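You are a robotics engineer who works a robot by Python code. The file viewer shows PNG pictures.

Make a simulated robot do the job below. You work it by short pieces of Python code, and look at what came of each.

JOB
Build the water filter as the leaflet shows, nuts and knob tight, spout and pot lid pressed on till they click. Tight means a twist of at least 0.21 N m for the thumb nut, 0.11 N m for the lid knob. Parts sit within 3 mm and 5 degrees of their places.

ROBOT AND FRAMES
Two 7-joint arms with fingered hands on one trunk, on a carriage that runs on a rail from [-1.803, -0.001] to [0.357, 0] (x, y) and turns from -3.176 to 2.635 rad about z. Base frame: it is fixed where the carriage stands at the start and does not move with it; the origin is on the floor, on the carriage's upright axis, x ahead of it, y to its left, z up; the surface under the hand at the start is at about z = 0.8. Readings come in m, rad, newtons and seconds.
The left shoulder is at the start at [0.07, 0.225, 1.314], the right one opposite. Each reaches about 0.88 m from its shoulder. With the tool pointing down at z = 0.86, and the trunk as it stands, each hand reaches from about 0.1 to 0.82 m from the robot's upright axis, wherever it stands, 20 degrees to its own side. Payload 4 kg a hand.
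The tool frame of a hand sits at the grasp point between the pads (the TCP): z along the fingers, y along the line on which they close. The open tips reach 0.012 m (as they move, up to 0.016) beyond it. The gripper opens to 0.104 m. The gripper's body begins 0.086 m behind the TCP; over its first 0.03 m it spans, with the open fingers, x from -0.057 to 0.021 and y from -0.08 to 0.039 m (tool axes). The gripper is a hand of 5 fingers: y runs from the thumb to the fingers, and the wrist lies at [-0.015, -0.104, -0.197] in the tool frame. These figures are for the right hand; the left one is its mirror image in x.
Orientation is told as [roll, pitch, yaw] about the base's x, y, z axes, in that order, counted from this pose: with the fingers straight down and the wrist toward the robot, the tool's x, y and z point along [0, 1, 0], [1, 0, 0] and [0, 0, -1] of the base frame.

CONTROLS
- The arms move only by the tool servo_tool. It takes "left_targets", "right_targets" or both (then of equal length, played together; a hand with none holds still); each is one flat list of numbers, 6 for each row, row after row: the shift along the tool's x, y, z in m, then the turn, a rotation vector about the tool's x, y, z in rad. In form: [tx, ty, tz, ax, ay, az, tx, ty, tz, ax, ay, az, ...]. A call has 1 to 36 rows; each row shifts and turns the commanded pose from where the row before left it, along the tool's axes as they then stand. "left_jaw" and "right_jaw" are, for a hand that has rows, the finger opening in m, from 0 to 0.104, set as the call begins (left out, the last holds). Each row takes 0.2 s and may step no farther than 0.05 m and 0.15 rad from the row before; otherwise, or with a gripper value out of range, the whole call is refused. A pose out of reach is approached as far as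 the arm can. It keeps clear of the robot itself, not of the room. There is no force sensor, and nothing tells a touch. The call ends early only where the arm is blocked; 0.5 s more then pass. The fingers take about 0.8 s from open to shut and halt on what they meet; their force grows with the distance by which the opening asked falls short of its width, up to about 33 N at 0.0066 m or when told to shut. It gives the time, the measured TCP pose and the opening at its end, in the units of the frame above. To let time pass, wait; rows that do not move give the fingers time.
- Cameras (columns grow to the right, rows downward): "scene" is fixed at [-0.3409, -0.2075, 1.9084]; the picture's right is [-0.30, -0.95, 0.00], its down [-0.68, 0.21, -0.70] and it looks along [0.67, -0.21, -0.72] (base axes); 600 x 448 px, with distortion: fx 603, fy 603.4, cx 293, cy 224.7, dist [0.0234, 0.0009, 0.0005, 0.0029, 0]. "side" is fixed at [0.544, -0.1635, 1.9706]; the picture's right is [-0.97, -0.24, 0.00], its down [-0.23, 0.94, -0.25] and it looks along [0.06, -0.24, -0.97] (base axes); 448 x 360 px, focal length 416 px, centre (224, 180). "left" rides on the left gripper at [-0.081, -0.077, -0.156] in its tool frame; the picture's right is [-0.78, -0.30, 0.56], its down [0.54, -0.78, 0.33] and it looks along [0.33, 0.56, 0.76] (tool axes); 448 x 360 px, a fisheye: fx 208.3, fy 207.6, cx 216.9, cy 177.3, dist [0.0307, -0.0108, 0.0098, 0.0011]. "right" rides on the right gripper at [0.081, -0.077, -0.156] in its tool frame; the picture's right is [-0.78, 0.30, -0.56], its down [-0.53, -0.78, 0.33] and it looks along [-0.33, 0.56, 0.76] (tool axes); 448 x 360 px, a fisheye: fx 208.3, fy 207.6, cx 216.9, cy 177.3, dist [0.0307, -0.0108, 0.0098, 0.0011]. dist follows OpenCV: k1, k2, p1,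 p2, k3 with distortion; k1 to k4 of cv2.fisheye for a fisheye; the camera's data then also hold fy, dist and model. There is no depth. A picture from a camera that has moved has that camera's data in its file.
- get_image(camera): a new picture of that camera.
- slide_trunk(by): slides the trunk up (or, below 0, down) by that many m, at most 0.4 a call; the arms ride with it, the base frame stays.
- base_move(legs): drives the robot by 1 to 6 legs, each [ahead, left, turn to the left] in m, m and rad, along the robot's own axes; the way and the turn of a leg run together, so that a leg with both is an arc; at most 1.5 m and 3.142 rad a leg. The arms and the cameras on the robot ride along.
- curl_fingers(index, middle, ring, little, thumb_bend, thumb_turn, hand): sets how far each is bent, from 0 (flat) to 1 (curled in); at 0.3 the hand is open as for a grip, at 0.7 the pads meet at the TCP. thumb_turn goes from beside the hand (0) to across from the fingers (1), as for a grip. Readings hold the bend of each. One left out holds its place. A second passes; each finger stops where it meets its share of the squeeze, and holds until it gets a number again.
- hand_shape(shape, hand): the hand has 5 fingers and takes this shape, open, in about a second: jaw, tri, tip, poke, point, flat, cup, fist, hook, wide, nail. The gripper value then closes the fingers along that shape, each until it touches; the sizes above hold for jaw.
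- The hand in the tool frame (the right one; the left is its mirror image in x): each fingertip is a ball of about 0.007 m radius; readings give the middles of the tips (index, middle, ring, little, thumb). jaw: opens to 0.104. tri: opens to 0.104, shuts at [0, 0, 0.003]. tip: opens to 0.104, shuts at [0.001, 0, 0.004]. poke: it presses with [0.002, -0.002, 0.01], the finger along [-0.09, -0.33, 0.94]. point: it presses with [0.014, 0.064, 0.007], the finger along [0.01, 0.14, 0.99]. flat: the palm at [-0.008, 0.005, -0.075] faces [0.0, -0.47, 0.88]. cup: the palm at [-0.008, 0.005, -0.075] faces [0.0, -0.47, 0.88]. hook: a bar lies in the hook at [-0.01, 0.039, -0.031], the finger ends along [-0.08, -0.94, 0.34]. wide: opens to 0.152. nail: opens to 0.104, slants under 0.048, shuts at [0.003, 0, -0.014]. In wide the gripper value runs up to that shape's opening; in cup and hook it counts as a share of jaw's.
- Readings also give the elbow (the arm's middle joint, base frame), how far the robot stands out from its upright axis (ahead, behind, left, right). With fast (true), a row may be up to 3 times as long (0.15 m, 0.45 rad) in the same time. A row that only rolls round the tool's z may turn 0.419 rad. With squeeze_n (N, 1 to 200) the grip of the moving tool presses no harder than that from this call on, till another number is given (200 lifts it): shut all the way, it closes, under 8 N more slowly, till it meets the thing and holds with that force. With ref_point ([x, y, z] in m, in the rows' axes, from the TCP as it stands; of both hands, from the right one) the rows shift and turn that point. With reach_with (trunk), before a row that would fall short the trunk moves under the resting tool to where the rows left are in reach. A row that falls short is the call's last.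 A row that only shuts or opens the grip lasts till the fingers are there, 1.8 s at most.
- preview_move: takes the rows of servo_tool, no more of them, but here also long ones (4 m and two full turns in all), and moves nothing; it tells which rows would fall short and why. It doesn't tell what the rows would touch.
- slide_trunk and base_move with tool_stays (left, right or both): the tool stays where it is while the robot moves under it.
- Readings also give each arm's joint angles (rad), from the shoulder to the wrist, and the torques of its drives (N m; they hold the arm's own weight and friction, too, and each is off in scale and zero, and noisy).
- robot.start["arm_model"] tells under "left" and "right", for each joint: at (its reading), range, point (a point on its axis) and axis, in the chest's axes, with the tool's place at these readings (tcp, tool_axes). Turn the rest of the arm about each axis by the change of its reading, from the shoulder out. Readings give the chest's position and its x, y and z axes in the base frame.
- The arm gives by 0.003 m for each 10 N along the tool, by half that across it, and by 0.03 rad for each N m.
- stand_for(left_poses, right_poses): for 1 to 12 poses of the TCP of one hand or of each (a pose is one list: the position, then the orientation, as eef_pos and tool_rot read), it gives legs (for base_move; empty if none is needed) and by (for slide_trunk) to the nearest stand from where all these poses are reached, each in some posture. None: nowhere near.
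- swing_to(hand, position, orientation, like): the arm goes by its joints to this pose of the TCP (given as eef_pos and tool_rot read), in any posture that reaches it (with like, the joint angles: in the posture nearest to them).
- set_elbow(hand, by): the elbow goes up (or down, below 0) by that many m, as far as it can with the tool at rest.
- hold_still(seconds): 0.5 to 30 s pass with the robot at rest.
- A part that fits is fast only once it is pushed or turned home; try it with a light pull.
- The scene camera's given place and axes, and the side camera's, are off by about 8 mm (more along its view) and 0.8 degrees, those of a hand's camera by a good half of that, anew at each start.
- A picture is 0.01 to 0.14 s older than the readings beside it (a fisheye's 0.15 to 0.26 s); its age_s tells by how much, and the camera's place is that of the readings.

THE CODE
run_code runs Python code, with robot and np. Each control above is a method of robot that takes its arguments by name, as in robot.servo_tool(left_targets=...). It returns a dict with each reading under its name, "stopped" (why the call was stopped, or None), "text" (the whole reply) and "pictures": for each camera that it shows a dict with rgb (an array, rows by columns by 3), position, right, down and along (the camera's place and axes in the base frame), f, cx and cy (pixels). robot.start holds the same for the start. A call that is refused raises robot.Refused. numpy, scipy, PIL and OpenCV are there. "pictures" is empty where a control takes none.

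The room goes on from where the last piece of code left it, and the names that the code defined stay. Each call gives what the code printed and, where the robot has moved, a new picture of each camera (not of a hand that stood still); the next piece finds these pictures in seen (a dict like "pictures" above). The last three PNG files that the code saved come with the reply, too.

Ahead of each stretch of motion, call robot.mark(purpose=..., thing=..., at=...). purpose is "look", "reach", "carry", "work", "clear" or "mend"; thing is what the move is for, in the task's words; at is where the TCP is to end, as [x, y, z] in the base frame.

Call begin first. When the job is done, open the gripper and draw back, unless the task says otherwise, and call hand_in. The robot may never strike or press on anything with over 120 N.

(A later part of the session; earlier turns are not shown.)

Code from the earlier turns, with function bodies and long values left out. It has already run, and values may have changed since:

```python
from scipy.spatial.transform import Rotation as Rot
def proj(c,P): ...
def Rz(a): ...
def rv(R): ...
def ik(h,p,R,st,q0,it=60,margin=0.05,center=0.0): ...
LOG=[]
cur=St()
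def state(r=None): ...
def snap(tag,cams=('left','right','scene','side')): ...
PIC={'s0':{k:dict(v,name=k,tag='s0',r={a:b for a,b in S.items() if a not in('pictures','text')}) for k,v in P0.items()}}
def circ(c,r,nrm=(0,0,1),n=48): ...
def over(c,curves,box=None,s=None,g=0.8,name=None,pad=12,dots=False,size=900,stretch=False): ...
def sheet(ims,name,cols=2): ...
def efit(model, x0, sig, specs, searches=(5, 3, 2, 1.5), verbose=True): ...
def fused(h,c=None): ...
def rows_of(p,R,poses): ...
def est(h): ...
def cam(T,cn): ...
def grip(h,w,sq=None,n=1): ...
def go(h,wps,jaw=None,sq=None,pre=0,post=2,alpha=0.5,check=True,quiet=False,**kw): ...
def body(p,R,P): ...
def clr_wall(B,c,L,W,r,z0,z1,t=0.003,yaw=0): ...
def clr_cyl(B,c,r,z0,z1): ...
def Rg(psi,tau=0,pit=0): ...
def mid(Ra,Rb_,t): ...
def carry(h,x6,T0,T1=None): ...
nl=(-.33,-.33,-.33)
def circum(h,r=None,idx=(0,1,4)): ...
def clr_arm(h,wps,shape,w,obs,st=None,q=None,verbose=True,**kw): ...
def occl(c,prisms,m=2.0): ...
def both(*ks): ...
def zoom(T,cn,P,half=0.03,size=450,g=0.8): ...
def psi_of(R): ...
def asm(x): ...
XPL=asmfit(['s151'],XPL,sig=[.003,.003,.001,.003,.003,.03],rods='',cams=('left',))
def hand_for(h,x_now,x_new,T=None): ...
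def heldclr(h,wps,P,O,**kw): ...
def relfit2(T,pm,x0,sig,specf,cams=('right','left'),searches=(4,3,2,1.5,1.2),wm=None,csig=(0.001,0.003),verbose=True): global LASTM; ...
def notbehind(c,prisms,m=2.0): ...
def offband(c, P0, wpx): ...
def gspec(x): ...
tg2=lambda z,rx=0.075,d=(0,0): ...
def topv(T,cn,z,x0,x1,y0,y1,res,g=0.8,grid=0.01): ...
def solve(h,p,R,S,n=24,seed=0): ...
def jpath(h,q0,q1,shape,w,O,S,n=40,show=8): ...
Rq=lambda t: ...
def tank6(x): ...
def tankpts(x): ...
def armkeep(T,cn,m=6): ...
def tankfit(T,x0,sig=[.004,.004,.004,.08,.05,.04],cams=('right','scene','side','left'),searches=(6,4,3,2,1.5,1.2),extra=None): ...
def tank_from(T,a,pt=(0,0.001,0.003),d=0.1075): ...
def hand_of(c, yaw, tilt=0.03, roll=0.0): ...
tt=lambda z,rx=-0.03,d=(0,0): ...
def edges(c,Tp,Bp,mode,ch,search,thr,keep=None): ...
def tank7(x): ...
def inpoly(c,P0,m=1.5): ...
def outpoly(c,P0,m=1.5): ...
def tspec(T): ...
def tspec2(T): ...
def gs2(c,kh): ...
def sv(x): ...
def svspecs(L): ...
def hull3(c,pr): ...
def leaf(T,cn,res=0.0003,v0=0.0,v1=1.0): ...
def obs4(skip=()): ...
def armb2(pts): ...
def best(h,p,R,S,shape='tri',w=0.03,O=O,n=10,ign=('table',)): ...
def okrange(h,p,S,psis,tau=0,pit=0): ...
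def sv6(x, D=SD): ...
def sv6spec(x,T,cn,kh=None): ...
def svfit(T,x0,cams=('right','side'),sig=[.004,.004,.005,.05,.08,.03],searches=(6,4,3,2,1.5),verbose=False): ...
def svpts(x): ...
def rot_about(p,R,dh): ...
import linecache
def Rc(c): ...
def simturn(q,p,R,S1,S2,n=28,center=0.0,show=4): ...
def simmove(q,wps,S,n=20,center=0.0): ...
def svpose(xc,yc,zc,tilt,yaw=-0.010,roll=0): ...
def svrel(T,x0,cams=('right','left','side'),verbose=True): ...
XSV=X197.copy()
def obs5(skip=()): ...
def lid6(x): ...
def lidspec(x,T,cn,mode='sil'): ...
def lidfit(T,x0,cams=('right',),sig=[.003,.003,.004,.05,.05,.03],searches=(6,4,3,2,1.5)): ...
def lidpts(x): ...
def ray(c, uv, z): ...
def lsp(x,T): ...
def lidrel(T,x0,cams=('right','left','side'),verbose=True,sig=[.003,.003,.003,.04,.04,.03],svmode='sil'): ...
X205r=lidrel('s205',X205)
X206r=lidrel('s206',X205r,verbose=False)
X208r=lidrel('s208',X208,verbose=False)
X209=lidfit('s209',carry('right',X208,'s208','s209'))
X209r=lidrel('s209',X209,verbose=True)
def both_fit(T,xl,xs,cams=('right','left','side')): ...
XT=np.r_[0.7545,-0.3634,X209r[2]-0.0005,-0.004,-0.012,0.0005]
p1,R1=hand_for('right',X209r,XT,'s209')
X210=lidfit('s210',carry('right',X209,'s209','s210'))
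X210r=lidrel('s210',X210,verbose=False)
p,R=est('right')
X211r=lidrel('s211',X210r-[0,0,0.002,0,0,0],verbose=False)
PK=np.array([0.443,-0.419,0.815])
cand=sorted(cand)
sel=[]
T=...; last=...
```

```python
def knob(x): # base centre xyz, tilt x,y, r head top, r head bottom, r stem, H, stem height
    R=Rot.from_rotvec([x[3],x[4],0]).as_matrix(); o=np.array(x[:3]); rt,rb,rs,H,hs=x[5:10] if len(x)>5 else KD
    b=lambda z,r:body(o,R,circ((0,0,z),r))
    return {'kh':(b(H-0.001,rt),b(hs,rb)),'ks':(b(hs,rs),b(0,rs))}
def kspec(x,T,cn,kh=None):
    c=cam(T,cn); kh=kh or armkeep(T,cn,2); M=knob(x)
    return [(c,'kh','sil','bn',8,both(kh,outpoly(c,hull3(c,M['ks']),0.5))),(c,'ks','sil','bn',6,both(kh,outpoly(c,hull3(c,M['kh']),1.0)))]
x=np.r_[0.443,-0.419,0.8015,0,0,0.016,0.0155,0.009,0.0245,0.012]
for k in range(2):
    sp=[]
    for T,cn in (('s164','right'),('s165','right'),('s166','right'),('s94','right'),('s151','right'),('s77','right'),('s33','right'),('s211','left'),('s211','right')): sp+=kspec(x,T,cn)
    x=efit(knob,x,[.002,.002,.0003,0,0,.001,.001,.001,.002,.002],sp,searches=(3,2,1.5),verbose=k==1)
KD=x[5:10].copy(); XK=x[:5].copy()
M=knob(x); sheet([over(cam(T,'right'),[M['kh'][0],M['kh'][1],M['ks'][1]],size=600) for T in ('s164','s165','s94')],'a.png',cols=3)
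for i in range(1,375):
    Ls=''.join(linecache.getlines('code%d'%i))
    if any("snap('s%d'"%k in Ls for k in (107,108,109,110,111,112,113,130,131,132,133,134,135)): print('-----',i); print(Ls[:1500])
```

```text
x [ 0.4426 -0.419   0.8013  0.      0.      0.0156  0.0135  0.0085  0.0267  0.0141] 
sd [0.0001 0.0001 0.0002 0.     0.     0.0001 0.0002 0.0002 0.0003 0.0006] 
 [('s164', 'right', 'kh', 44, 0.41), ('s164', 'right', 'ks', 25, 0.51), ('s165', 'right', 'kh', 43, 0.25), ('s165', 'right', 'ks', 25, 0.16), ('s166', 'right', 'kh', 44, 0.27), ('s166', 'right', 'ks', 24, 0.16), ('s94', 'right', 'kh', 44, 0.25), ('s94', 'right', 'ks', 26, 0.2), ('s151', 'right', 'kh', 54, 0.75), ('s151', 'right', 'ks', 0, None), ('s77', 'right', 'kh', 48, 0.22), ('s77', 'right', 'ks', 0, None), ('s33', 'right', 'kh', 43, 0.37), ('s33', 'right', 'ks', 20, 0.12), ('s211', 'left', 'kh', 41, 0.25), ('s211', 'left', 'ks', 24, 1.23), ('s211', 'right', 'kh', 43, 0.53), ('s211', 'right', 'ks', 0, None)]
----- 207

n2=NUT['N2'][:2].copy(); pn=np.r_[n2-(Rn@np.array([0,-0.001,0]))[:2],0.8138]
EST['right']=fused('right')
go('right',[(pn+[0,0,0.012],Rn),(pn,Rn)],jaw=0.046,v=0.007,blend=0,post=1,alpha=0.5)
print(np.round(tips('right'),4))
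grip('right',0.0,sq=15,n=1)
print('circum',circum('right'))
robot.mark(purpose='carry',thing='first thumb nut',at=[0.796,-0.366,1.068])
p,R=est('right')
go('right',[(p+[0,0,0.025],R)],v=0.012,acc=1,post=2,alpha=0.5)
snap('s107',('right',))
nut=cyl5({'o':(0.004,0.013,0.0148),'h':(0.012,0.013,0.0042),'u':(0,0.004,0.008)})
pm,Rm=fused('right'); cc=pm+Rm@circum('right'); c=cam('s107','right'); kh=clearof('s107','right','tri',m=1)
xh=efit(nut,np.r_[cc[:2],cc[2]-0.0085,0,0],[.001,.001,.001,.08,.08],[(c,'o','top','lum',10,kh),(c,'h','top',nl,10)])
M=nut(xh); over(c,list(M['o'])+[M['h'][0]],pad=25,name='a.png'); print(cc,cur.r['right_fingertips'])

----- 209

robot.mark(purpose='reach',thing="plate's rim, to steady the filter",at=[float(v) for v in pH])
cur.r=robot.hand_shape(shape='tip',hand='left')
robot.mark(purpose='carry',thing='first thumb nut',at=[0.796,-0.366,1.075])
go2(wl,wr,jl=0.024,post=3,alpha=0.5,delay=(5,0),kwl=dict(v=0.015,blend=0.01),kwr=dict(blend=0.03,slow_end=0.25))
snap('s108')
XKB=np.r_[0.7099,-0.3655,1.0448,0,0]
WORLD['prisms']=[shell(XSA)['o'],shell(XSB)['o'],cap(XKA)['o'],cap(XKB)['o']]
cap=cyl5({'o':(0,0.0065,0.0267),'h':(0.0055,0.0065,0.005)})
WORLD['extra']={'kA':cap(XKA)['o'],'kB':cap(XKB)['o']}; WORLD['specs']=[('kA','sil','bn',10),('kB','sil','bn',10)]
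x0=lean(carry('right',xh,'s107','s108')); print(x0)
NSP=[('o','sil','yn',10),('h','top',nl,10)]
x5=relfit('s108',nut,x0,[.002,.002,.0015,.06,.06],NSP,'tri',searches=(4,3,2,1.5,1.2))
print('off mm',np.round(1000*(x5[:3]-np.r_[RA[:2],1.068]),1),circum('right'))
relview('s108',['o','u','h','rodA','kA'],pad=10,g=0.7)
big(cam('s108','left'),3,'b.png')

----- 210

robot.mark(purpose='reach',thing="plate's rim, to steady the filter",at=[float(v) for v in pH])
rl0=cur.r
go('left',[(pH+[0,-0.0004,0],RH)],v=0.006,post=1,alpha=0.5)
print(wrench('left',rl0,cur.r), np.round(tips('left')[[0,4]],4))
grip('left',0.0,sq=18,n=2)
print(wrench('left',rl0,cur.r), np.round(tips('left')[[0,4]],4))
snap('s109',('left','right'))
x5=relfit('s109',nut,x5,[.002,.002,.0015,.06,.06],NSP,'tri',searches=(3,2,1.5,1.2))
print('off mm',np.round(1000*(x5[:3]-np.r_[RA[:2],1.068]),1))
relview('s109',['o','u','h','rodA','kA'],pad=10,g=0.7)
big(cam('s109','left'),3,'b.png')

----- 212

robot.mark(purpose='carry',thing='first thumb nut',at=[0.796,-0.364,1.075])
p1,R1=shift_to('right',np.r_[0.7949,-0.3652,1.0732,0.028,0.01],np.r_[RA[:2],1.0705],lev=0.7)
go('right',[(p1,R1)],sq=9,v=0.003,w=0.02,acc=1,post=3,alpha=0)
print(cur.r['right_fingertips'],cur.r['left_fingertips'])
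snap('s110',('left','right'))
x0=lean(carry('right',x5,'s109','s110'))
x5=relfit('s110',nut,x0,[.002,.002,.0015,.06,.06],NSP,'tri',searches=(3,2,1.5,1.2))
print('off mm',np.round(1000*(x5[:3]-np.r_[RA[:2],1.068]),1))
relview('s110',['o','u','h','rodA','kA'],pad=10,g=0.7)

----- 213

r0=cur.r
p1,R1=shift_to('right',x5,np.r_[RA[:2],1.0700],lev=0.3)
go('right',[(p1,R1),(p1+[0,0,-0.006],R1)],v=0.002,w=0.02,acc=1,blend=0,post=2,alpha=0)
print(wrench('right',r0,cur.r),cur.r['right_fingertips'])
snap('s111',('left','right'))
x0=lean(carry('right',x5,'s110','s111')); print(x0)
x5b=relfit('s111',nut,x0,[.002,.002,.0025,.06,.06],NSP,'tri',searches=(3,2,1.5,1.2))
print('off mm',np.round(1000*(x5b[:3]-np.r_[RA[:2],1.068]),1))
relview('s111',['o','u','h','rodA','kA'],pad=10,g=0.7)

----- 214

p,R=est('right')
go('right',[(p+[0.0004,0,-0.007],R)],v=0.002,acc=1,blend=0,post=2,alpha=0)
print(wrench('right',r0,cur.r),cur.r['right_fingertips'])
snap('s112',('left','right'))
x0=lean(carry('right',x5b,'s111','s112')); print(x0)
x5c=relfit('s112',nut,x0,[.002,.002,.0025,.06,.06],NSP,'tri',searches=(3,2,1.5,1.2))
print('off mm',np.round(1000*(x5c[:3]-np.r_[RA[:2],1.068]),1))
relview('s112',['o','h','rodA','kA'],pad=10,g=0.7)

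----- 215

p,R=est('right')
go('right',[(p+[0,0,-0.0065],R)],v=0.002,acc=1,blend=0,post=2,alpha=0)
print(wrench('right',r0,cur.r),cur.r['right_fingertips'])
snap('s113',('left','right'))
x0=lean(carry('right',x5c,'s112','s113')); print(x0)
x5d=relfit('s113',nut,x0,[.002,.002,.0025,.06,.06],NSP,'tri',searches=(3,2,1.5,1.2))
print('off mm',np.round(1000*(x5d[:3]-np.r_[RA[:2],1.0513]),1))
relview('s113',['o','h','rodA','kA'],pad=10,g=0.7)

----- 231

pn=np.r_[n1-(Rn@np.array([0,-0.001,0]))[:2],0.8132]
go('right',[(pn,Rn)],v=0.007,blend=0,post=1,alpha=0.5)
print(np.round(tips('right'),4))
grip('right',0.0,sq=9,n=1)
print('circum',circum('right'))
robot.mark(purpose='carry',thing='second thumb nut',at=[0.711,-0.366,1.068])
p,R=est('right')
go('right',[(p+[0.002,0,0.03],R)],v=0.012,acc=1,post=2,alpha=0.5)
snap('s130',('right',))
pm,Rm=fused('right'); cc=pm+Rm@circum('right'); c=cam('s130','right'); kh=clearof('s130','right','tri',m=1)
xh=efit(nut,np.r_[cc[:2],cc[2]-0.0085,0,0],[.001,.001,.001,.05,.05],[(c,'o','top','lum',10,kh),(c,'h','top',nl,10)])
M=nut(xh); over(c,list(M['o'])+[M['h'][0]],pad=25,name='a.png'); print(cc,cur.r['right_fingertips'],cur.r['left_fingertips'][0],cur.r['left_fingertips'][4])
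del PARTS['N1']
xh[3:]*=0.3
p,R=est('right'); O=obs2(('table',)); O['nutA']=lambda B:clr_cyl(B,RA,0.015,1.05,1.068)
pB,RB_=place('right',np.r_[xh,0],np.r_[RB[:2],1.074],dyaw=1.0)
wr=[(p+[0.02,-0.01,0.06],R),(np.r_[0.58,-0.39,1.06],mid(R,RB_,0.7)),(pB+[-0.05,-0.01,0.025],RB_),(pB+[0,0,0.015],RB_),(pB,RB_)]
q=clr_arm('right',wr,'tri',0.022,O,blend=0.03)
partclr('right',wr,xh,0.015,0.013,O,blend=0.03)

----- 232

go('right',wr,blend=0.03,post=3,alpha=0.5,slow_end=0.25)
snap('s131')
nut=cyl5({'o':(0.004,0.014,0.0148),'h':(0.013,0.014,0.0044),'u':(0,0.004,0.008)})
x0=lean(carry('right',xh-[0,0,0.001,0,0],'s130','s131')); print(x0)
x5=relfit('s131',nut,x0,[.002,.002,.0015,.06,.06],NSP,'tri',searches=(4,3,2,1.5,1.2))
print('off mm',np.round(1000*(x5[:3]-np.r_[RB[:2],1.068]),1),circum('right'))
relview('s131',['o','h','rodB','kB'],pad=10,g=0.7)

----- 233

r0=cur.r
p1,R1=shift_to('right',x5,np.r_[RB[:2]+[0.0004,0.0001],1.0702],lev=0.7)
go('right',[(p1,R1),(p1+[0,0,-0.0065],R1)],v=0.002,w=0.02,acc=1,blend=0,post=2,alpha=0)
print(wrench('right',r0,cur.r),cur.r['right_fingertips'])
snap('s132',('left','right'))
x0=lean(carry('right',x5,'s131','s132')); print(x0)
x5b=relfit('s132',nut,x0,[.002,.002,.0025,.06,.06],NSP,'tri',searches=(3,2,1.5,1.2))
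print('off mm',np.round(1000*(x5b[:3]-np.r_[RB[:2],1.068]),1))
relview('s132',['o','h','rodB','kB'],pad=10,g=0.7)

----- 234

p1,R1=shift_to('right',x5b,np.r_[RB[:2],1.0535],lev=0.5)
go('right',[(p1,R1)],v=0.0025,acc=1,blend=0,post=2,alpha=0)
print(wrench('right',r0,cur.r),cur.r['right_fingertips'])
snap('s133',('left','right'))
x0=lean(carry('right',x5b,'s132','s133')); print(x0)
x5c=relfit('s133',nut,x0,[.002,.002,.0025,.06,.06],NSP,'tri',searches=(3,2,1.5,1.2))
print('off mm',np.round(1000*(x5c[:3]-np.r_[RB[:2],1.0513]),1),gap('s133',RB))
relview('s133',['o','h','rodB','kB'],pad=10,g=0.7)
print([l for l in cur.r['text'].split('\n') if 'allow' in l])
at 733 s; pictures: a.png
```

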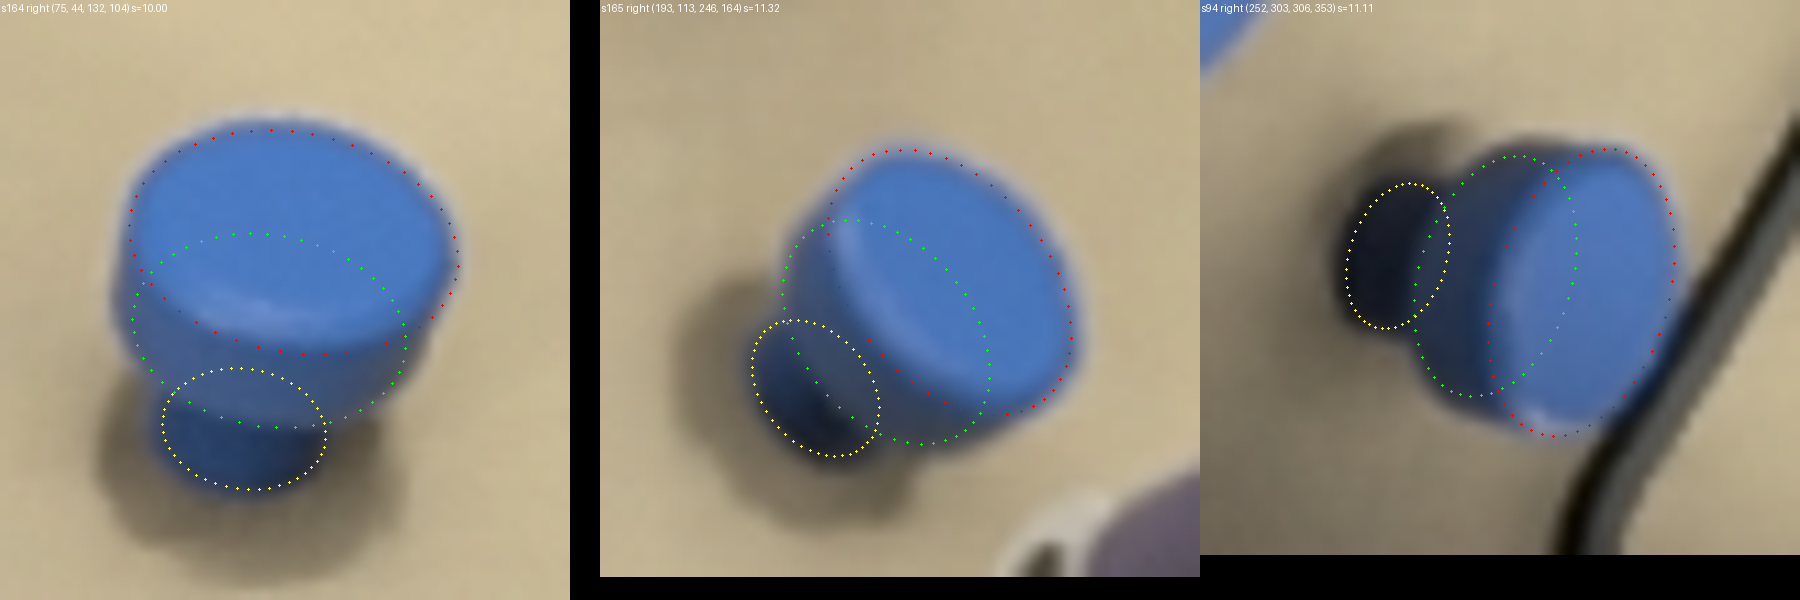

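```python
for i,(h,tgt,(pm,Rm),r) in enumerate(LOG):
    if h!='right' or not 345<r['time_s']<500: continue
    ft=r['right_fingertips']
    print(i,'t%.0f'%r['time_s'],'z cmd %.4f'%tgt[0][2],'meas %.4f'%pm[2],'psi %.2f'%psi_of(tgt[1]),'w',r['right_gripper_width'],'x',ft[0][0],ft[1][0],ft[4][0],'q7t',r['right_joint torques'][6])
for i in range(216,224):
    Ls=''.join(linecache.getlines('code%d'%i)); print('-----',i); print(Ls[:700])
```

```text
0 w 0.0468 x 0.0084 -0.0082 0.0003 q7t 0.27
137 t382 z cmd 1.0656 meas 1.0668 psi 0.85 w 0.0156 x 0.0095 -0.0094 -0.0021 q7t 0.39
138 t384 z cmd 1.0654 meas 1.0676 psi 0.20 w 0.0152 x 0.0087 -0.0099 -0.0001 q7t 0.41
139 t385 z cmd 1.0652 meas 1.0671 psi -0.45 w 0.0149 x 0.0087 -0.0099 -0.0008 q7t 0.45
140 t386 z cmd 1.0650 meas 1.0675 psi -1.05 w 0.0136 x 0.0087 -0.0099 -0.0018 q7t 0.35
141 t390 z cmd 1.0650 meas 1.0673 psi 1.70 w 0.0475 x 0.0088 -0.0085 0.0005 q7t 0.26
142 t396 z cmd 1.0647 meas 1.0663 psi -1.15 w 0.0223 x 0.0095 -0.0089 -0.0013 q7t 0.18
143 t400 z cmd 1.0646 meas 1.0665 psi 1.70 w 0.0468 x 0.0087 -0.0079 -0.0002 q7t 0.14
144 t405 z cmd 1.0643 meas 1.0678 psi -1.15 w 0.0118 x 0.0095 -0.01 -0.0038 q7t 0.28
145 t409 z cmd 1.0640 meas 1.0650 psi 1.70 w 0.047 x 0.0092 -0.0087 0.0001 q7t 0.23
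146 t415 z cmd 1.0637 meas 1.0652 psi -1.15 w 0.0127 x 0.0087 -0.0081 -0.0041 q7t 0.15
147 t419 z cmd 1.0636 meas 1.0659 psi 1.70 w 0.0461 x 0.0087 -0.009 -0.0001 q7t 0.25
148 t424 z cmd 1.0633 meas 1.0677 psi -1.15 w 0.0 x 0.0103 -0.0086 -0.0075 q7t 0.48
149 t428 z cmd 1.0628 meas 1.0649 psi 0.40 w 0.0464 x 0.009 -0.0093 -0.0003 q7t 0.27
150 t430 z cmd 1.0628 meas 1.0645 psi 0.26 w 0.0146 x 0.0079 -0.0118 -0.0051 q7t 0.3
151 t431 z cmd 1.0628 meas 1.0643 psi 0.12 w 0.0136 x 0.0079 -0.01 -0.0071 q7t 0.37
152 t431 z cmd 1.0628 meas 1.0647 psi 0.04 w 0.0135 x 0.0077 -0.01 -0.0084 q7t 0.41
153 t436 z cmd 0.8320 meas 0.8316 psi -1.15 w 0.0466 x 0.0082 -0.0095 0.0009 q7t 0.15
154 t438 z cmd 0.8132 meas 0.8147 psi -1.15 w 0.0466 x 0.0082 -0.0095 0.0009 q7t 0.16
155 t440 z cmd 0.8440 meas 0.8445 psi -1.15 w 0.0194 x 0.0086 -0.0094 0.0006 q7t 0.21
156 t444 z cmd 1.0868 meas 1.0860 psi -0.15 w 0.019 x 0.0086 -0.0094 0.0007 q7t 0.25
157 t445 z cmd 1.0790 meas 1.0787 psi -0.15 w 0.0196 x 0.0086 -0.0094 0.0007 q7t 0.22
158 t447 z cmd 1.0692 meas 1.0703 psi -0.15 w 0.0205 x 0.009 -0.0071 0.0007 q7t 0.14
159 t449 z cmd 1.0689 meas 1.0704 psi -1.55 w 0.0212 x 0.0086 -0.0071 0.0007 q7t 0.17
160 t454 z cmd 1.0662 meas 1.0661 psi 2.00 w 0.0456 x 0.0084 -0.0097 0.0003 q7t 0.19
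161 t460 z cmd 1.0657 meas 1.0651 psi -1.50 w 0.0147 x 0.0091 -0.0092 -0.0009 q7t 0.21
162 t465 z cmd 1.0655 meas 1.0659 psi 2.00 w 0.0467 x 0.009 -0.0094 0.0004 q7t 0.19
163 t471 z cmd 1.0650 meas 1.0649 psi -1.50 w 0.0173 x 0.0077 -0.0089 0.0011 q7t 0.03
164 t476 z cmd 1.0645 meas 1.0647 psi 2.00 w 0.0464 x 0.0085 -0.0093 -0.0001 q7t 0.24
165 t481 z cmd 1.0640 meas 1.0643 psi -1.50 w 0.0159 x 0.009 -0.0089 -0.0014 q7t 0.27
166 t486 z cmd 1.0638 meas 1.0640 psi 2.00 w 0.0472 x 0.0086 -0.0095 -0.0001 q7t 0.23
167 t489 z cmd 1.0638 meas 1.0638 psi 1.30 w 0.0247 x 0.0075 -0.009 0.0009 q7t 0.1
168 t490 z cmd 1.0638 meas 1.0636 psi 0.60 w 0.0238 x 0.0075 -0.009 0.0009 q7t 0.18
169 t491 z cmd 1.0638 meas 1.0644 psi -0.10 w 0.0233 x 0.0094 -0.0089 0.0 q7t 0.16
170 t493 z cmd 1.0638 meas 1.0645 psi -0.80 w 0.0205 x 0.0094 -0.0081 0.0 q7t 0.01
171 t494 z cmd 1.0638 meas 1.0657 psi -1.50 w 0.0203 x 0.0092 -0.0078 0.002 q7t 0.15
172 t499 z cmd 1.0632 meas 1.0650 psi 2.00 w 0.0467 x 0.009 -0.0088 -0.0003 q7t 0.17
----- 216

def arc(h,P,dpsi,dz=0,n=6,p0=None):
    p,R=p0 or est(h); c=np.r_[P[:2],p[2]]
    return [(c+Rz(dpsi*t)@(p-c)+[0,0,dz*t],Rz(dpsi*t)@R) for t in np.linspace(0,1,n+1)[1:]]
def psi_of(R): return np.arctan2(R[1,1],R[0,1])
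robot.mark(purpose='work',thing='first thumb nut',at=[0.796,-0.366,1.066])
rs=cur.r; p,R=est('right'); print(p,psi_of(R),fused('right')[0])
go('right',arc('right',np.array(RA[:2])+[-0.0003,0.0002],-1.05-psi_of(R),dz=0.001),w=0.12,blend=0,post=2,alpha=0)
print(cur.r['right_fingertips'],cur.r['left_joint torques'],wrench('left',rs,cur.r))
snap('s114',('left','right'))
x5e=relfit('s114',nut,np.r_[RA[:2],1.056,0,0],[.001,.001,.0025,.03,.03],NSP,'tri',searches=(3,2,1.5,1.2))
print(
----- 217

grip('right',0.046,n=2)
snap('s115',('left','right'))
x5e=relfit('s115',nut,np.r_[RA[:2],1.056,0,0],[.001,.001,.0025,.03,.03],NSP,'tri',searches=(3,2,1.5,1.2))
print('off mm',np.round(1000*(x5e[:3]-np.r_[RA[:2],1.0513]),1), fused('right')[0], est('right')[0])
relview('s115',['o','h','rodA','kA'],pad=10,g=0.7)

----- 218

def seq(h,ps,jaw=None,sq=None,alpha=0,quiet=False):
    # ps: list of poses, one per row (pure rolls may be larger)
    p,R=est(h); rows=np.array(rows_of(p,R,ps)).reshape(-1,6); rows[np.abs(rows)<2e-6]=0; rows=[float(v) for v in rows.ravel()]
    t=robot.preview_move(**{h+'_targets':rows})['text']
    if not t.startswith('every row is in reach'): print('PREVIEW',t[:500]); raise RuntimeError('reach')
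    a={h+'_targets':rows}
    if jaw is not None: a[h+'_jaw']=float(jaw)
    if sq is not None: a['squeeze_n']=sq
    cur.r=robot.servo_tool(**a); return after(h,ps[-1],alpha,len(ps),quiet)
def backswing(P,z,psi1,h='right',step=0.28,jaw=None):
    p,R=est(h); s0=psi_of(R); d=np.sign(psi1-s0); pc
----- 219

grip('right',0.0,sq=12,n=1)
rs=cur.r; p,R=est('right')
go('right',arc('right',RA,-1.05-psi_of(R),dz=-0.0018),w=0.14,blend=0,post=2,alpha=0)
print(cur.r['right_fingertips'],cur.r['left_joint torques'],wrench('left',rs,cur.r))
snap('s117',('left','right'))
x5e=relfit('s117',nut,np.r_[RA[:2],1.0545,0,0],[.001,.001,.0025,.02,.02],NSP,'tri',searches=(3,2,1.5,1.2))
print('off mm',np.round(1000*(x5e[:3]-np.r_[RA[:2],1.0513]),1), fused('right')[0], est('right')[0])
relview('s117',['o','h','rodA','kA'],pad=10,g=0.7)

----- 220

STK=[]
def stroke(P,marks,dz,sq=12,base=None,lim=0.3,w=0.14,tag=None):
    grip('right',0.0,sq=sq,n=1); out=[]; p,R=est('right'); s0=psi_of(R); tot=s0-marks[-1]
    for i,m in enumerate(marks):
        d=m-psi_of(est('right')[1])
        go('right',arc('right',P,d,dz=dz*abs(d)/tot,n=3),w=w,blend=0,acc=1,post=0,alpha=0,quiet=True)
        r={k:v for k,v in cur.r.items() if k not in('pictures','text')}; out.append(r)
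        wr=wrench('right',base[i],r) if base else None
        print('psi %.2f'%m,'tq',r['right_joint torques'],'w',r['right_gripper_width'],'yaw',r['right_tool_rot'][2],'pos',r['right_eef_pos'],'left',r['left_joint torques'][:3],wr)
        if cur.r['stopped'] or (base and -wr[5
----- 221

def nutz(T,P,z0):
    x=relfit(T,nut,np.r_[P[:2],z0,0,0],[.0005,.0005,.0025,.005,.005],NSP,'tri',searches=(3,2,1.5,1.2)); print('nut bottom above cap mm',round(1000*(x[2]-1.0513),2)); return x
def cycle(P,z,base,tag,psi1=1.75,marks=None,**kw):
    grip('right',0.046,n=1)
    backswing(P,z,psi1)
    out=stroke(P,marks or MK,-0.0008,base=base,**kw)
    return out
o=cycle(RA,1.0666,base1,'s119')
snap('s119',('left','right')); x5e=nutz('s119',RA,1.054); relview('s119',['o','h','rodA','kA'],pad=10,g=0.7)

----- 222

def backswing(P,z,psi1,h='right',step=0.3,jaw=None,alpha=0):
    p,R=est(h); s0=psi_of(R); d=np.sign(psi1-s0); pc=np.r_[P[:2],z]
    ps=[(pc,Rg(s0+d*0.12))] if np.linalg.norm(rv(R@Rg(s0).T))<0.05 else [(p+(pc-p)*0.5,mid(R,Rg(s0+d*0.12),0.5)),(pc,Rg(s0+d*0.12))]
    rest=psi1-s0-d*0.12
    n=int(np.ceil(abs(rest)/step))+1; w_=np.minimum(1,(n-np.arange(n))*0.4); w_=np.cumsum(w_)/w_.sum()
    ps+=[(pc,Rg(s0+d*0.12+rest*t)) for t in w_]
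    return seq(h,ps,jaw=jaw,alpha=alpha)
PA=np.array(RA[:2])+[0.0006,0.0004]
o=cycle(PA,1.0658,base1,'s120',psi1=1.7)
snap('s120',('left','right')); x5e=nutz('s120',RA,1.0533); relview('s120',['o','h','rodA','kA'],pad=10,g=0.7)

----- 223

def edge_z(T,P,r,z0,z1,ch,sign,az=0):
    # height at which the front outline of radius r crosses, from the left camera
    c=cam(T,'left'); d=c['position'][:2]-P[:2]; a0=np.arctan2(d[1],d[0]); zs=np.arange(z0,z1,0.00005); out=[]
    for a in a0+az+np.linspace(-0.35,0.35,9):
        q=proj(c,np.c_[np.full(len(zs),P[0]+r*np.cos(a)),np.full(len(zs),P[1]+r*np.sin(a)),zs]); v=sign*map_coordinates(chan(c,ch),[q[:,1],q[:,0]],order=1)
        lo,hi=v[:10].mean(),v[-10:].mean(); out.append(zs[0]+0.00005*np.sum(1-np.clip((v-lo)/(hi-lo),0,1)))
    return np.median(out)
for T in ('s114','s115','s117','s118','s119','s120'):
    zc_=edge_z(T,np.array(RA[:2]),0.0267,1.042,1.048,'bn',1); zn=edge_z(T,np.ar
at 733 s; pictures: none, as the robot has not moved
```

```python
XLF=X211r.copy(); XLF[3:5]=0
def obs6(skip=()):
    O=obs5(('lid',)+tuple(skip))
    O['top']=lambda B:clr_wall(B,XLF[:2],0.1938,0.1188,0.019,1.10,1.1156,0.12)
    if 'stud' not in skip: O['stud']=lambda B:clr_cyl(B,XLF[:2],0.003,1.11,1.1256)
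    return O
O=obs6(('K',))
p,R=est('right'); Rk=Rg(1.57)
PKg=np.array([0.4426,-0.419,0.8258])
Wa=[(p+[0,0.002,0.028],R)]
Wb=[(np.array([0.60,-0.37,1.14]),Rg(1.57,0,0.05)),(PKg+[0.02,0,0.10],Rk),(PKg+[0,0,0.028],Rk)]
q=clr_arm('right',Wa+Wb+[(PKg,Rk)],'tri',0.048,O,blend=0.03)
PT=np.r_[XLF[:2],1.143]
Wc=[(PKg+[0.03,0,0.12],Rk),(np.array([0.60,-0.39,1.17]),Rg(1.8)),(PT+[0,0,0.025],Rg(1.95)),(PT,Rg(1.95))]
q=clr_arm('right',Wc,'tri',0.03,O,q=q)
for ps_ in np.arange(1.95,-1.9,-0.35):
    q,e,er,pts=ik('right',PT,Rg(ps_),state(),q,center=0.02); print(round(ps_,2),np.round(q,2),np.round(pts[3],2),'%.4f'%e)
ps=[(PT+[0,0,0.005],Rg(1.57,0,0.05))]+[(PT,Rg(a)) for a in list(np.arange(1.7,2.35,0.15))+list(np.arange(2.2,-2.0,-0.2))]
print([round(psi_of(R_),1) for _,R_ in ps]); print(robot.preview_move(right_targets=rows_of(p,R,ps))['text'][:600])
```

```text
right ikerr 0.000 qend [ 0.54  0.91 -1.13  1.6   1.62 -1.31 -1.87] q6 max 1.60 q4 max 1.89 elb [ 0.17 -0.48  1.16] {'table': (0.013, 8, array([ 0.443, -0.419,  0.826])), 'tray': (0.022, 6, array([ 0.443, -0.419,  0.826])), 'utank': (0.012, 17, array([ 0.757, -0.336,  1.131])), 'top': (0.001, 17, array([ 0.757, -0.336,  1.131])), 'stud': (0.0, 60, array([ 0.757, -0.336,  1.131]))}
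right ikerr 0.000 qend [ 1.43  0.11 -1.29  0.96  1.95 -1.87 -1.74] q6 max 1.88 q4 max 1.85 elb [ 0.49 -0.46  1.3 ] {'table': (0.023, 8, array([ 0.445, -0.419,  0.835])), 'tray': (0.028, 7, array([ 0.445, -0.419,  0.835])), 'utank': (0.039, 17, array([ 0.755, -0.363,  1.143])), 'top': (0.017, 8, array([ 0.755, -0.363,  1.143])), 'stud': (0.018, 60, array([ 0.755, -0.363,  1.143]))}
1.95 [ 1.43  0.11 -1.29  0.96  1.94 -1.87 -1.74] [ 0.49 -0.46  1.3 ] 0.0000
1.6 [ 1.39  0.23 -1.25  1.14  1.94 -1.67 -1.4 ] [ 0.46 -0.48  1.29] 0.0000
1.25 [ 1.36  0.34 -1.23  1.33  1.87 -1.46 -1.05] [ 0.42 -0.5   1.28] 0.0000
0.9 [ 1.34  0.44 -1.24  1.51  1.73 -1.26 -0.66] [ 0.39 -0.52  1.28] 0.0000
0.55 [ 1.35  0.51 -1.29  1.67  1.52 -1.13 -0.2 ] [ 0.37 -0.53  1.28] 0.0000
0.2 [ 1.38  0.53 -1.34  1.8   1.25 -1.12  0.32] [ 0.37 -0.53  1.29] 0.0000
-0.15 [ 1.39  0.5  -1.37  1.88  1.01 -1.26  0.79] [ 0.38 -0.53  1.29] 0.0000
-0.5 [ 1.41  0.42 -1.4   1.9   0.87 -1.47  1.19] [ 0.4  -0.52  1.3 ] 0.0000
-0.85 [ 1.43  0.32 -1.42  1.86  0.82 -1.71  1.52] [ 0.43 -0.5   1.3 ] 0.0000
-1.2 [ 1.44  0.22 -1.44  1.76  0.84 -1.91  1.83] [ 0.46 -0.48  1.3 ] 0.0000
-1.55 [ 1.62  0.12 -1.63  1.62  1.11 -1.93  2.21] [ 0.49 -0.46  1.36] 0.0000
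[np.float64(1.6), np.float64(1.7), np.float64(1.8), np.float64(2.0), np.float64(2.1), np.float64(2.3), np.float64(2.2), np.float64(2.0), np.float64(1.8), np.float64(1.6), np.float64(1.4), np.float64(1.2), np.float64(1.0), np.float64(0.8), np.float64(0.6), np.float64(0.4), np.float64(0.2), np.float64(-0.0), np.float64(-0.2), np.float64(-0.4), np.float64(-0.6), np.float64(-0.8), np.float64(-1.0), np.float64(-1.2), np.float64(-1.4), np.float64(-1.6), np.float64(-1.8)]
every row is in reach
right fingertips at the last pose, as now bent (base frame): [[0.753, -0.406, 1.139], [0.737, -0.402, 1.139], [0.732, -0.35, 1.199], [0.722, -0.347, 1.206], [0.764, -0.32, 1.14]]
at 733 s; pictures: scene, side
```

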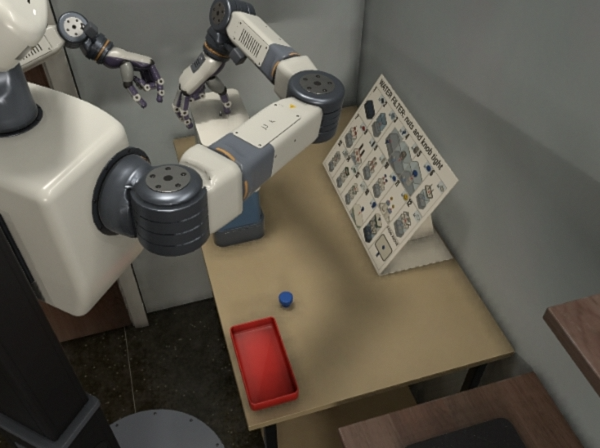

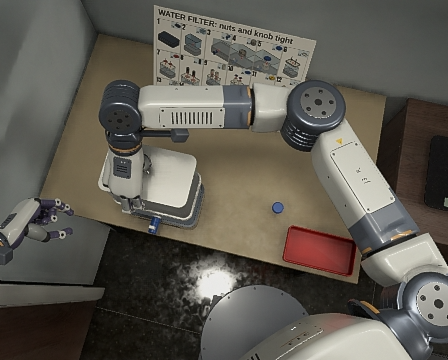

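```python
go('right',Wa,post=0,alpha=0,v=0.02)
robot.mark(purpose='reach',thing='lid knob',at=[float(a) for a in PKg])
go('right',Wb,jaw=0.048,post=3,alpha=0.5,slow_end=0.3)
snap('s212'); print(cur.r['right_fingertips'])
KD=np.array([0.016,0.0150,0.009,0.027,0.0145])
x=efit(knob,XK,[.003,.003,.0005,0,0],kspec(XK,'s212','right'),searches=(4,3,2,1.5)); XK212=x
M=knob(x); over(cam('s212','right'),[M['kh'][0],M['kh'][1],M['ks'][1]],size=800,pad=25,name='a.png')
zoom('s212','left',[0.7545,-0.3635,1.09],0.13,1100).save('b.png')
```

```text
right 3 rows; at [ 0.7557 -0.3342  1.1492] err mm [-1.2  0.3 -0.2] rot [-3. -1.  2.] w 0.072 q [1.508, 0.211, -1.417, 1.251, 1.965, -1.553, -1.285] elb [0.4629, -0.4779, 1.3253] tq [18.78, -0.45, 7.92, 0.9, 0.66, 0.13, 0.2]
right 16 rows; at [ 0.441  -0.4189  0.8526] err mm [-1.6  0.1 -1.2] rot [1. 2. 5.] w 0.0478 q [0.897, 0.993, -1.578, 1.667, 1.831, -1.141, -1.868] elb [0.1817, -0.5194, 1.2161] tq [9.98, 4.81, 6.23, 3.27, 0.63, -0.13, 0.18]
[[0.0091, 0.0314, 0.0034], [-0.0095, 0.0304, 0.0037], [-0.0251, -0.0071, -0.0552], [-0.0361, -0.0079, -0.0615], [0.0, -0.0321, 0.0022]]
x [ 0.4417 -0.4191  0.801   0.      0.    ] 
sd [0.0003 0.0003 0.0005 0.     0.    ] 
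 [('s212', 'right', 'kh', 49, 0.36), ('s212', 'right', 'ks', 10, 0.05)]
at 737 s; pictures: scene, right, side, a.png, b.png
```

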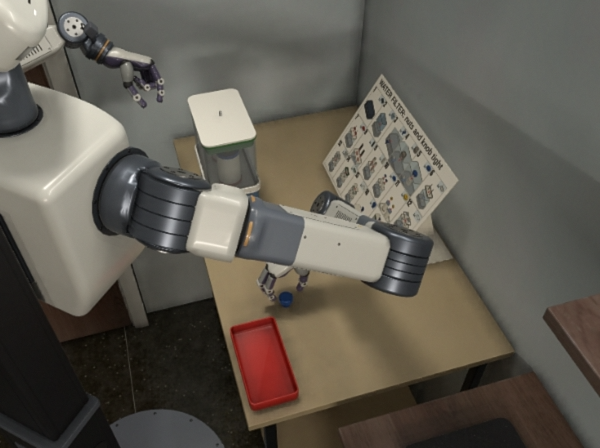

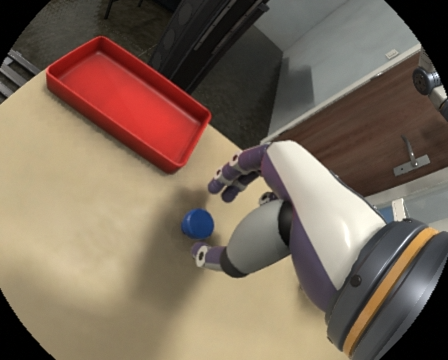

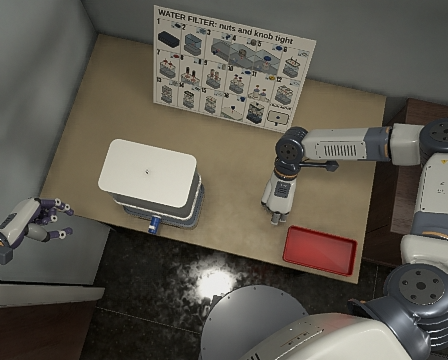

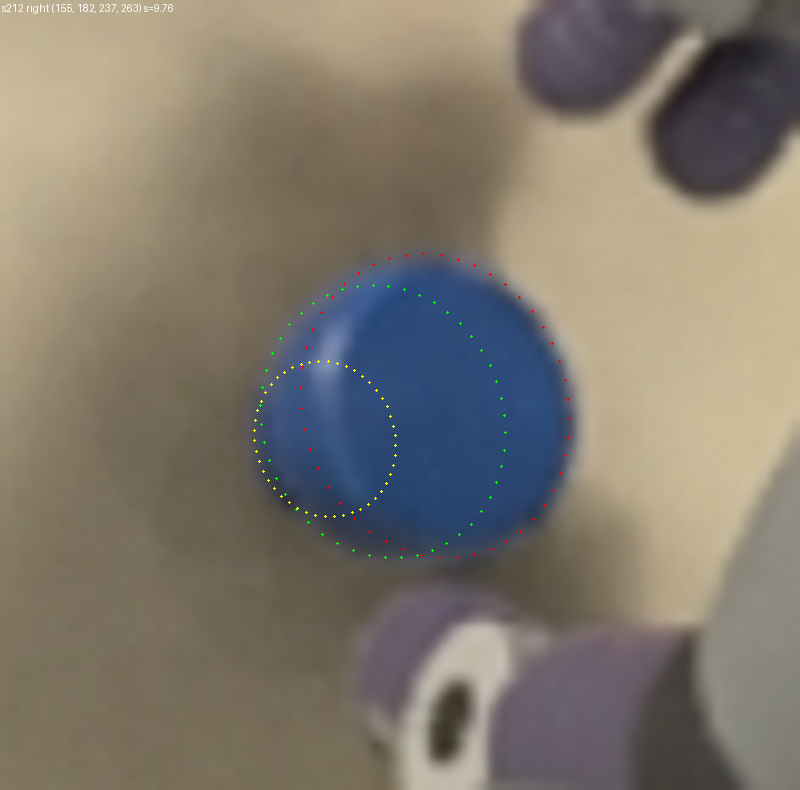

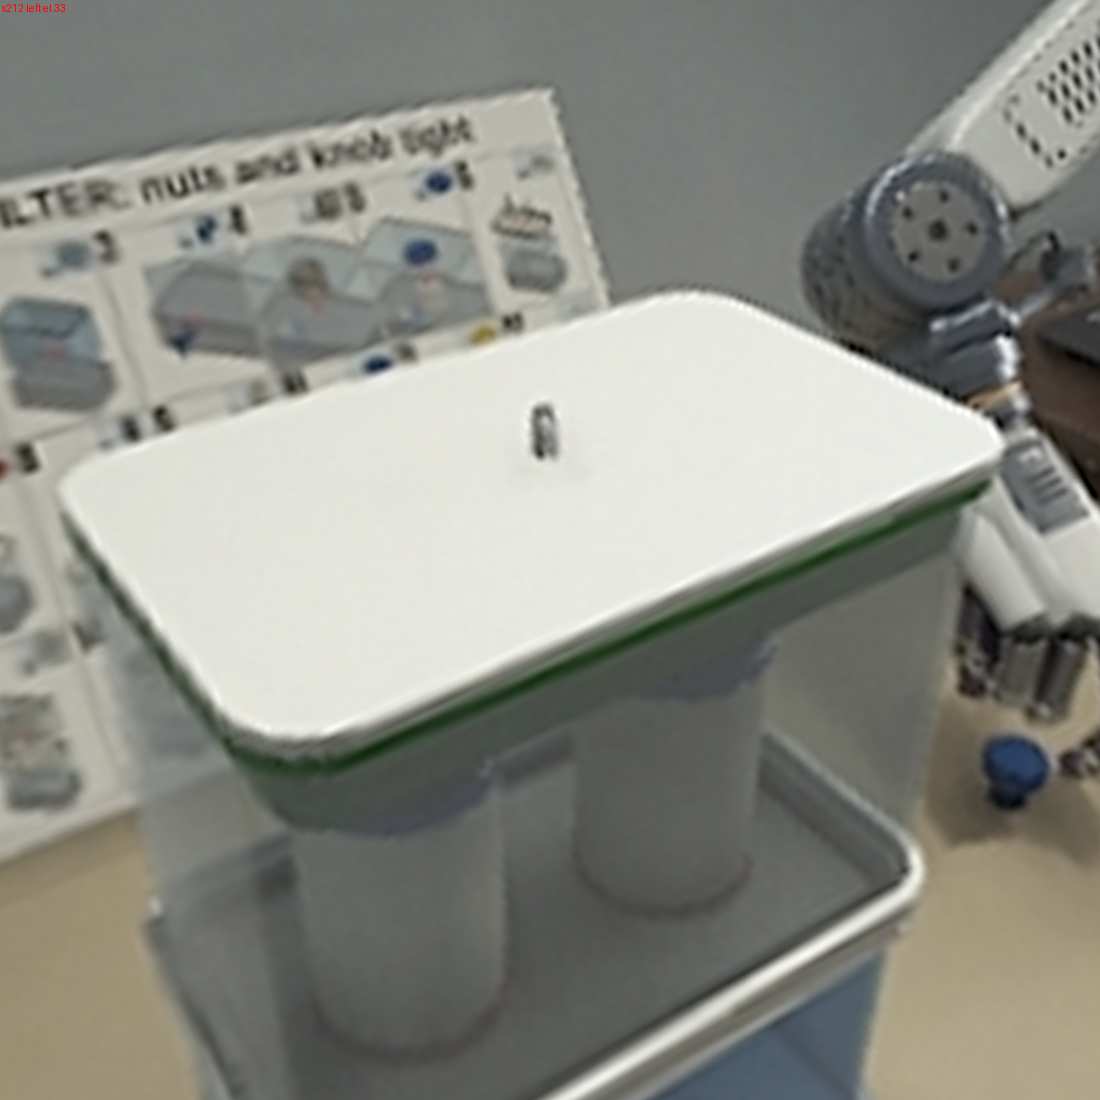

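```python
pg=np.array([0.4421,-0.4193,0.8252])
go('right',[(pg,Rk)],post=2,alpha=0.5,v=0.012,slow_end=0.35)
grip('right',0.0,sq=9,n=1); print('circum',circum('right'))
robot.mark(purpose='carry',thing='lid knob',at=[float(XLF[0]),float(XLF[1]),1.143])
p,R=est('right')
go('right',[(p+[0.003,0,0.03],R)],v=0.014,post=3,alpha=0.5)
snap('s213'); print(cur.r['right_fingertips'],circum('right'))
pm,Rm=fused('right',PIC['s213']['right']); cc=pm+Rm@circum('right')
x0=np.r_[cc[:2],cc[2]-0.0205,0,0]
XK213=efit(knob,x0,[.001,.001,.0015,.06,.06],kspec(x0,'s213','right')+kspec(x0,'s213','left'),searches=(3,2,1.5))
M=knob(XK213); sheet([over(cam('s213',cn),[M['kh'][0],M['kh'][1],M['ks'][1]],size=700,pad=15) for cn in ('right','left')],'a.png')
```

```text
right 6 rows; at [ 0.4415 -0.4199  0.825 ] err mm [-0.6 -0.6 -0.2] rot [1. 2. 5.] w 0.0478 q [0.853, 0.946, -1.58, 1.587, 1.824, -1.117, -1.913] elb [0.193, -0.5162, 1.2012] tq [10.9, 5.08, 6.19, 3.26, 0.59, -0.16, 0.25]
right grip w 0.0234 tips [[0.0096, 0.0165, 0.0046], [-0.0093, 0.0194, 0.0035], [-0.0254, -0.0068, -0.0592], [-0.0361, -0.0076, -0.0653], [0.0001, -0.0227, 0.0031]] bend [0.62, 0.61, 0.98, 0.99, 0.59, 1.0] pos [0.4421, -0.4194, 0.825] None
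circum [-0.0028 -0.0012  0.0034]
right 7 rows; at [ 0.4455 -0.4211  0.8557] err mm [ 0.7 -1.5  0.6] rot [0. 1. 3.] w 0.0239 q [0.892, 0.986, -1.557, 1.663, 1.826, -1.157, -1.859] elb [0.182, -0.5206, 1.2118] tq [10.3, 4.2, 6.18, 2.76, 0.68, -0.19, 0.21]
[[0.0096, 0.0165, 0.0046], [-0.009, 0.0185, 0.0043], [-0.0246, -0.0043, -0.0661], [-0.037, -0.0061, -0.0706], [0.0001, -0.0227, 0.0031]] [-0.0017 -0.0015  0.0038]
x [ 0.4459 -0.4228  0.8329  0.0629 -0.0276] 
sd [0.0003 0.0004 0.0005 0.0336 0.0234] 
 [('s213', 'right', 'kh', 18, 0.37), ('s213', 'right', 'ks', 13, 0.08), ('s213', 'left', 'kh', 6, 0.98), ('s213', 'left', 'ks', 17, 0.19)]
at 742 s; pictures: scene, right, side, a.png
```

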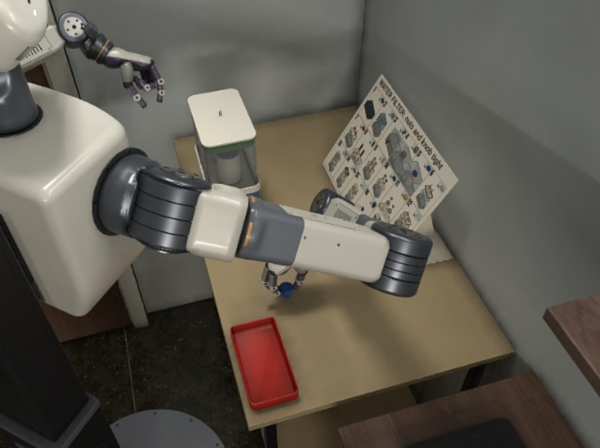

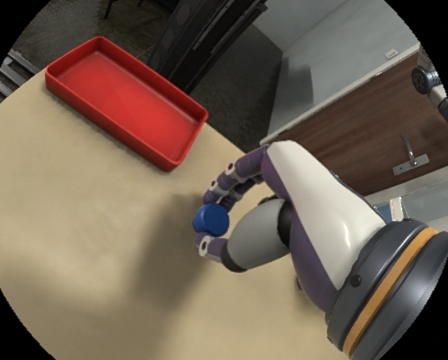

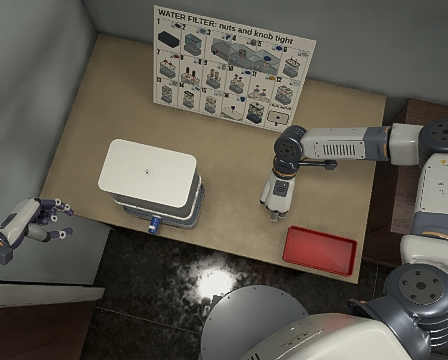

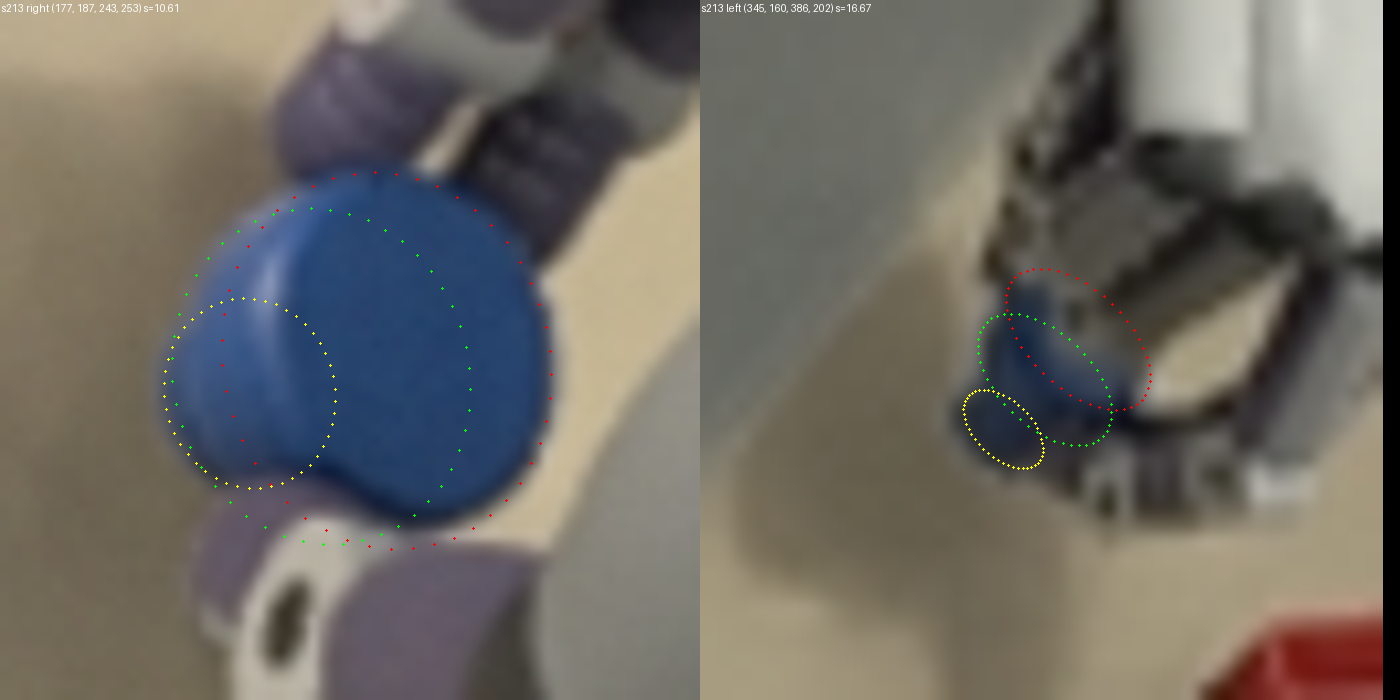

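```python
xh=XK213.copy(); xh[3:]*=0.3
XLF=lidrel('s212',XLF,cams=('left','side'),verbose=False); XLF[2]=1.1156; XLF[3:5]=0
ph,Rh=hand_for('right',np.r_[xh,0],np.r_[XLF[:2],1.1305,rv(Rz(0.53)@Rot.from_rotvec(np.r_[xh[3:5],0]).as_matrix())],'s213')
p,R=est('right')
Wc=[(p+[0.03,0,0.10],R),(np.array([0.60,-0.39,1.175]),mid(R,Rh,0.7)),(ph+[-0.02,0,0.02],Rh),(ph,Rh)]
O=obs6(('K',)); clr_arm('right',Wc,'tri',0.024,O); M=knob(xh); heldclr('right',Wc,np.vstack([M['ks'][1],M['kh'][1]]),O)
go('right',Wc,post=3,alpha=0.5,v=0.04,slow_end=0.25)
snap('s214'); print(cur.r['right_fingertips'],circum('right'))
sheet([zoom('s214',cn,np.r_[XLF[:2],1.135],0.04,640) for cn in ('left','right','scene')],'a.png',cols=3)
```

```text
s212 [ 0.7549 -0.3631  1.1156] normal [-0.     0.004  1.   ] yaw 0.009 rel sieve mm [0.3 0.3 6. ]
right ikerr 0.000 qend [ 1.47  0.07 -1.33  0.91  1.97 -1.95 -1.88] q6 max 1.95 q4 max 1.84 elb [ 0.5  -0.45  1.31] {'top': (0.027, 17, array([ 0.753, -0.361,  1.153])), 'stud': (0.021, 60, array([ 0.753, -0.361,  1.153]))}
held {'top': (0.015, array([ 0.753, -0.361,  1.153])), 'stud': (0.007, array([ 0.753, -0.361,  1.153]))}
right 19 rows; at [ 0.7534 -0.3605  1.1544] err mm [0.  0.6 1.4] rot [ 1. -4. -7.] w 0.0226 q [1.546, 0.073, -1.48, 0.904, 2.101, -1.88, -1.908] elb [0.4961, -0.4463, 1.3389] tq [20.27, -0.58, 6.66, 1.08, 0.62, -0.13, 0.19]
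[[0.0095, 0.0156, 0.0036], [-0.0082, 0.0185, 0.0046], [-0.0246, -0.0043, -0.0661], [-0.037, -0.0061, -0.0706], [0.0001, -0.0227, 0.0031]] [-0.0025 -0.0018  0.0038]
at 746 s; pictures: scene, right, side, a.png
```

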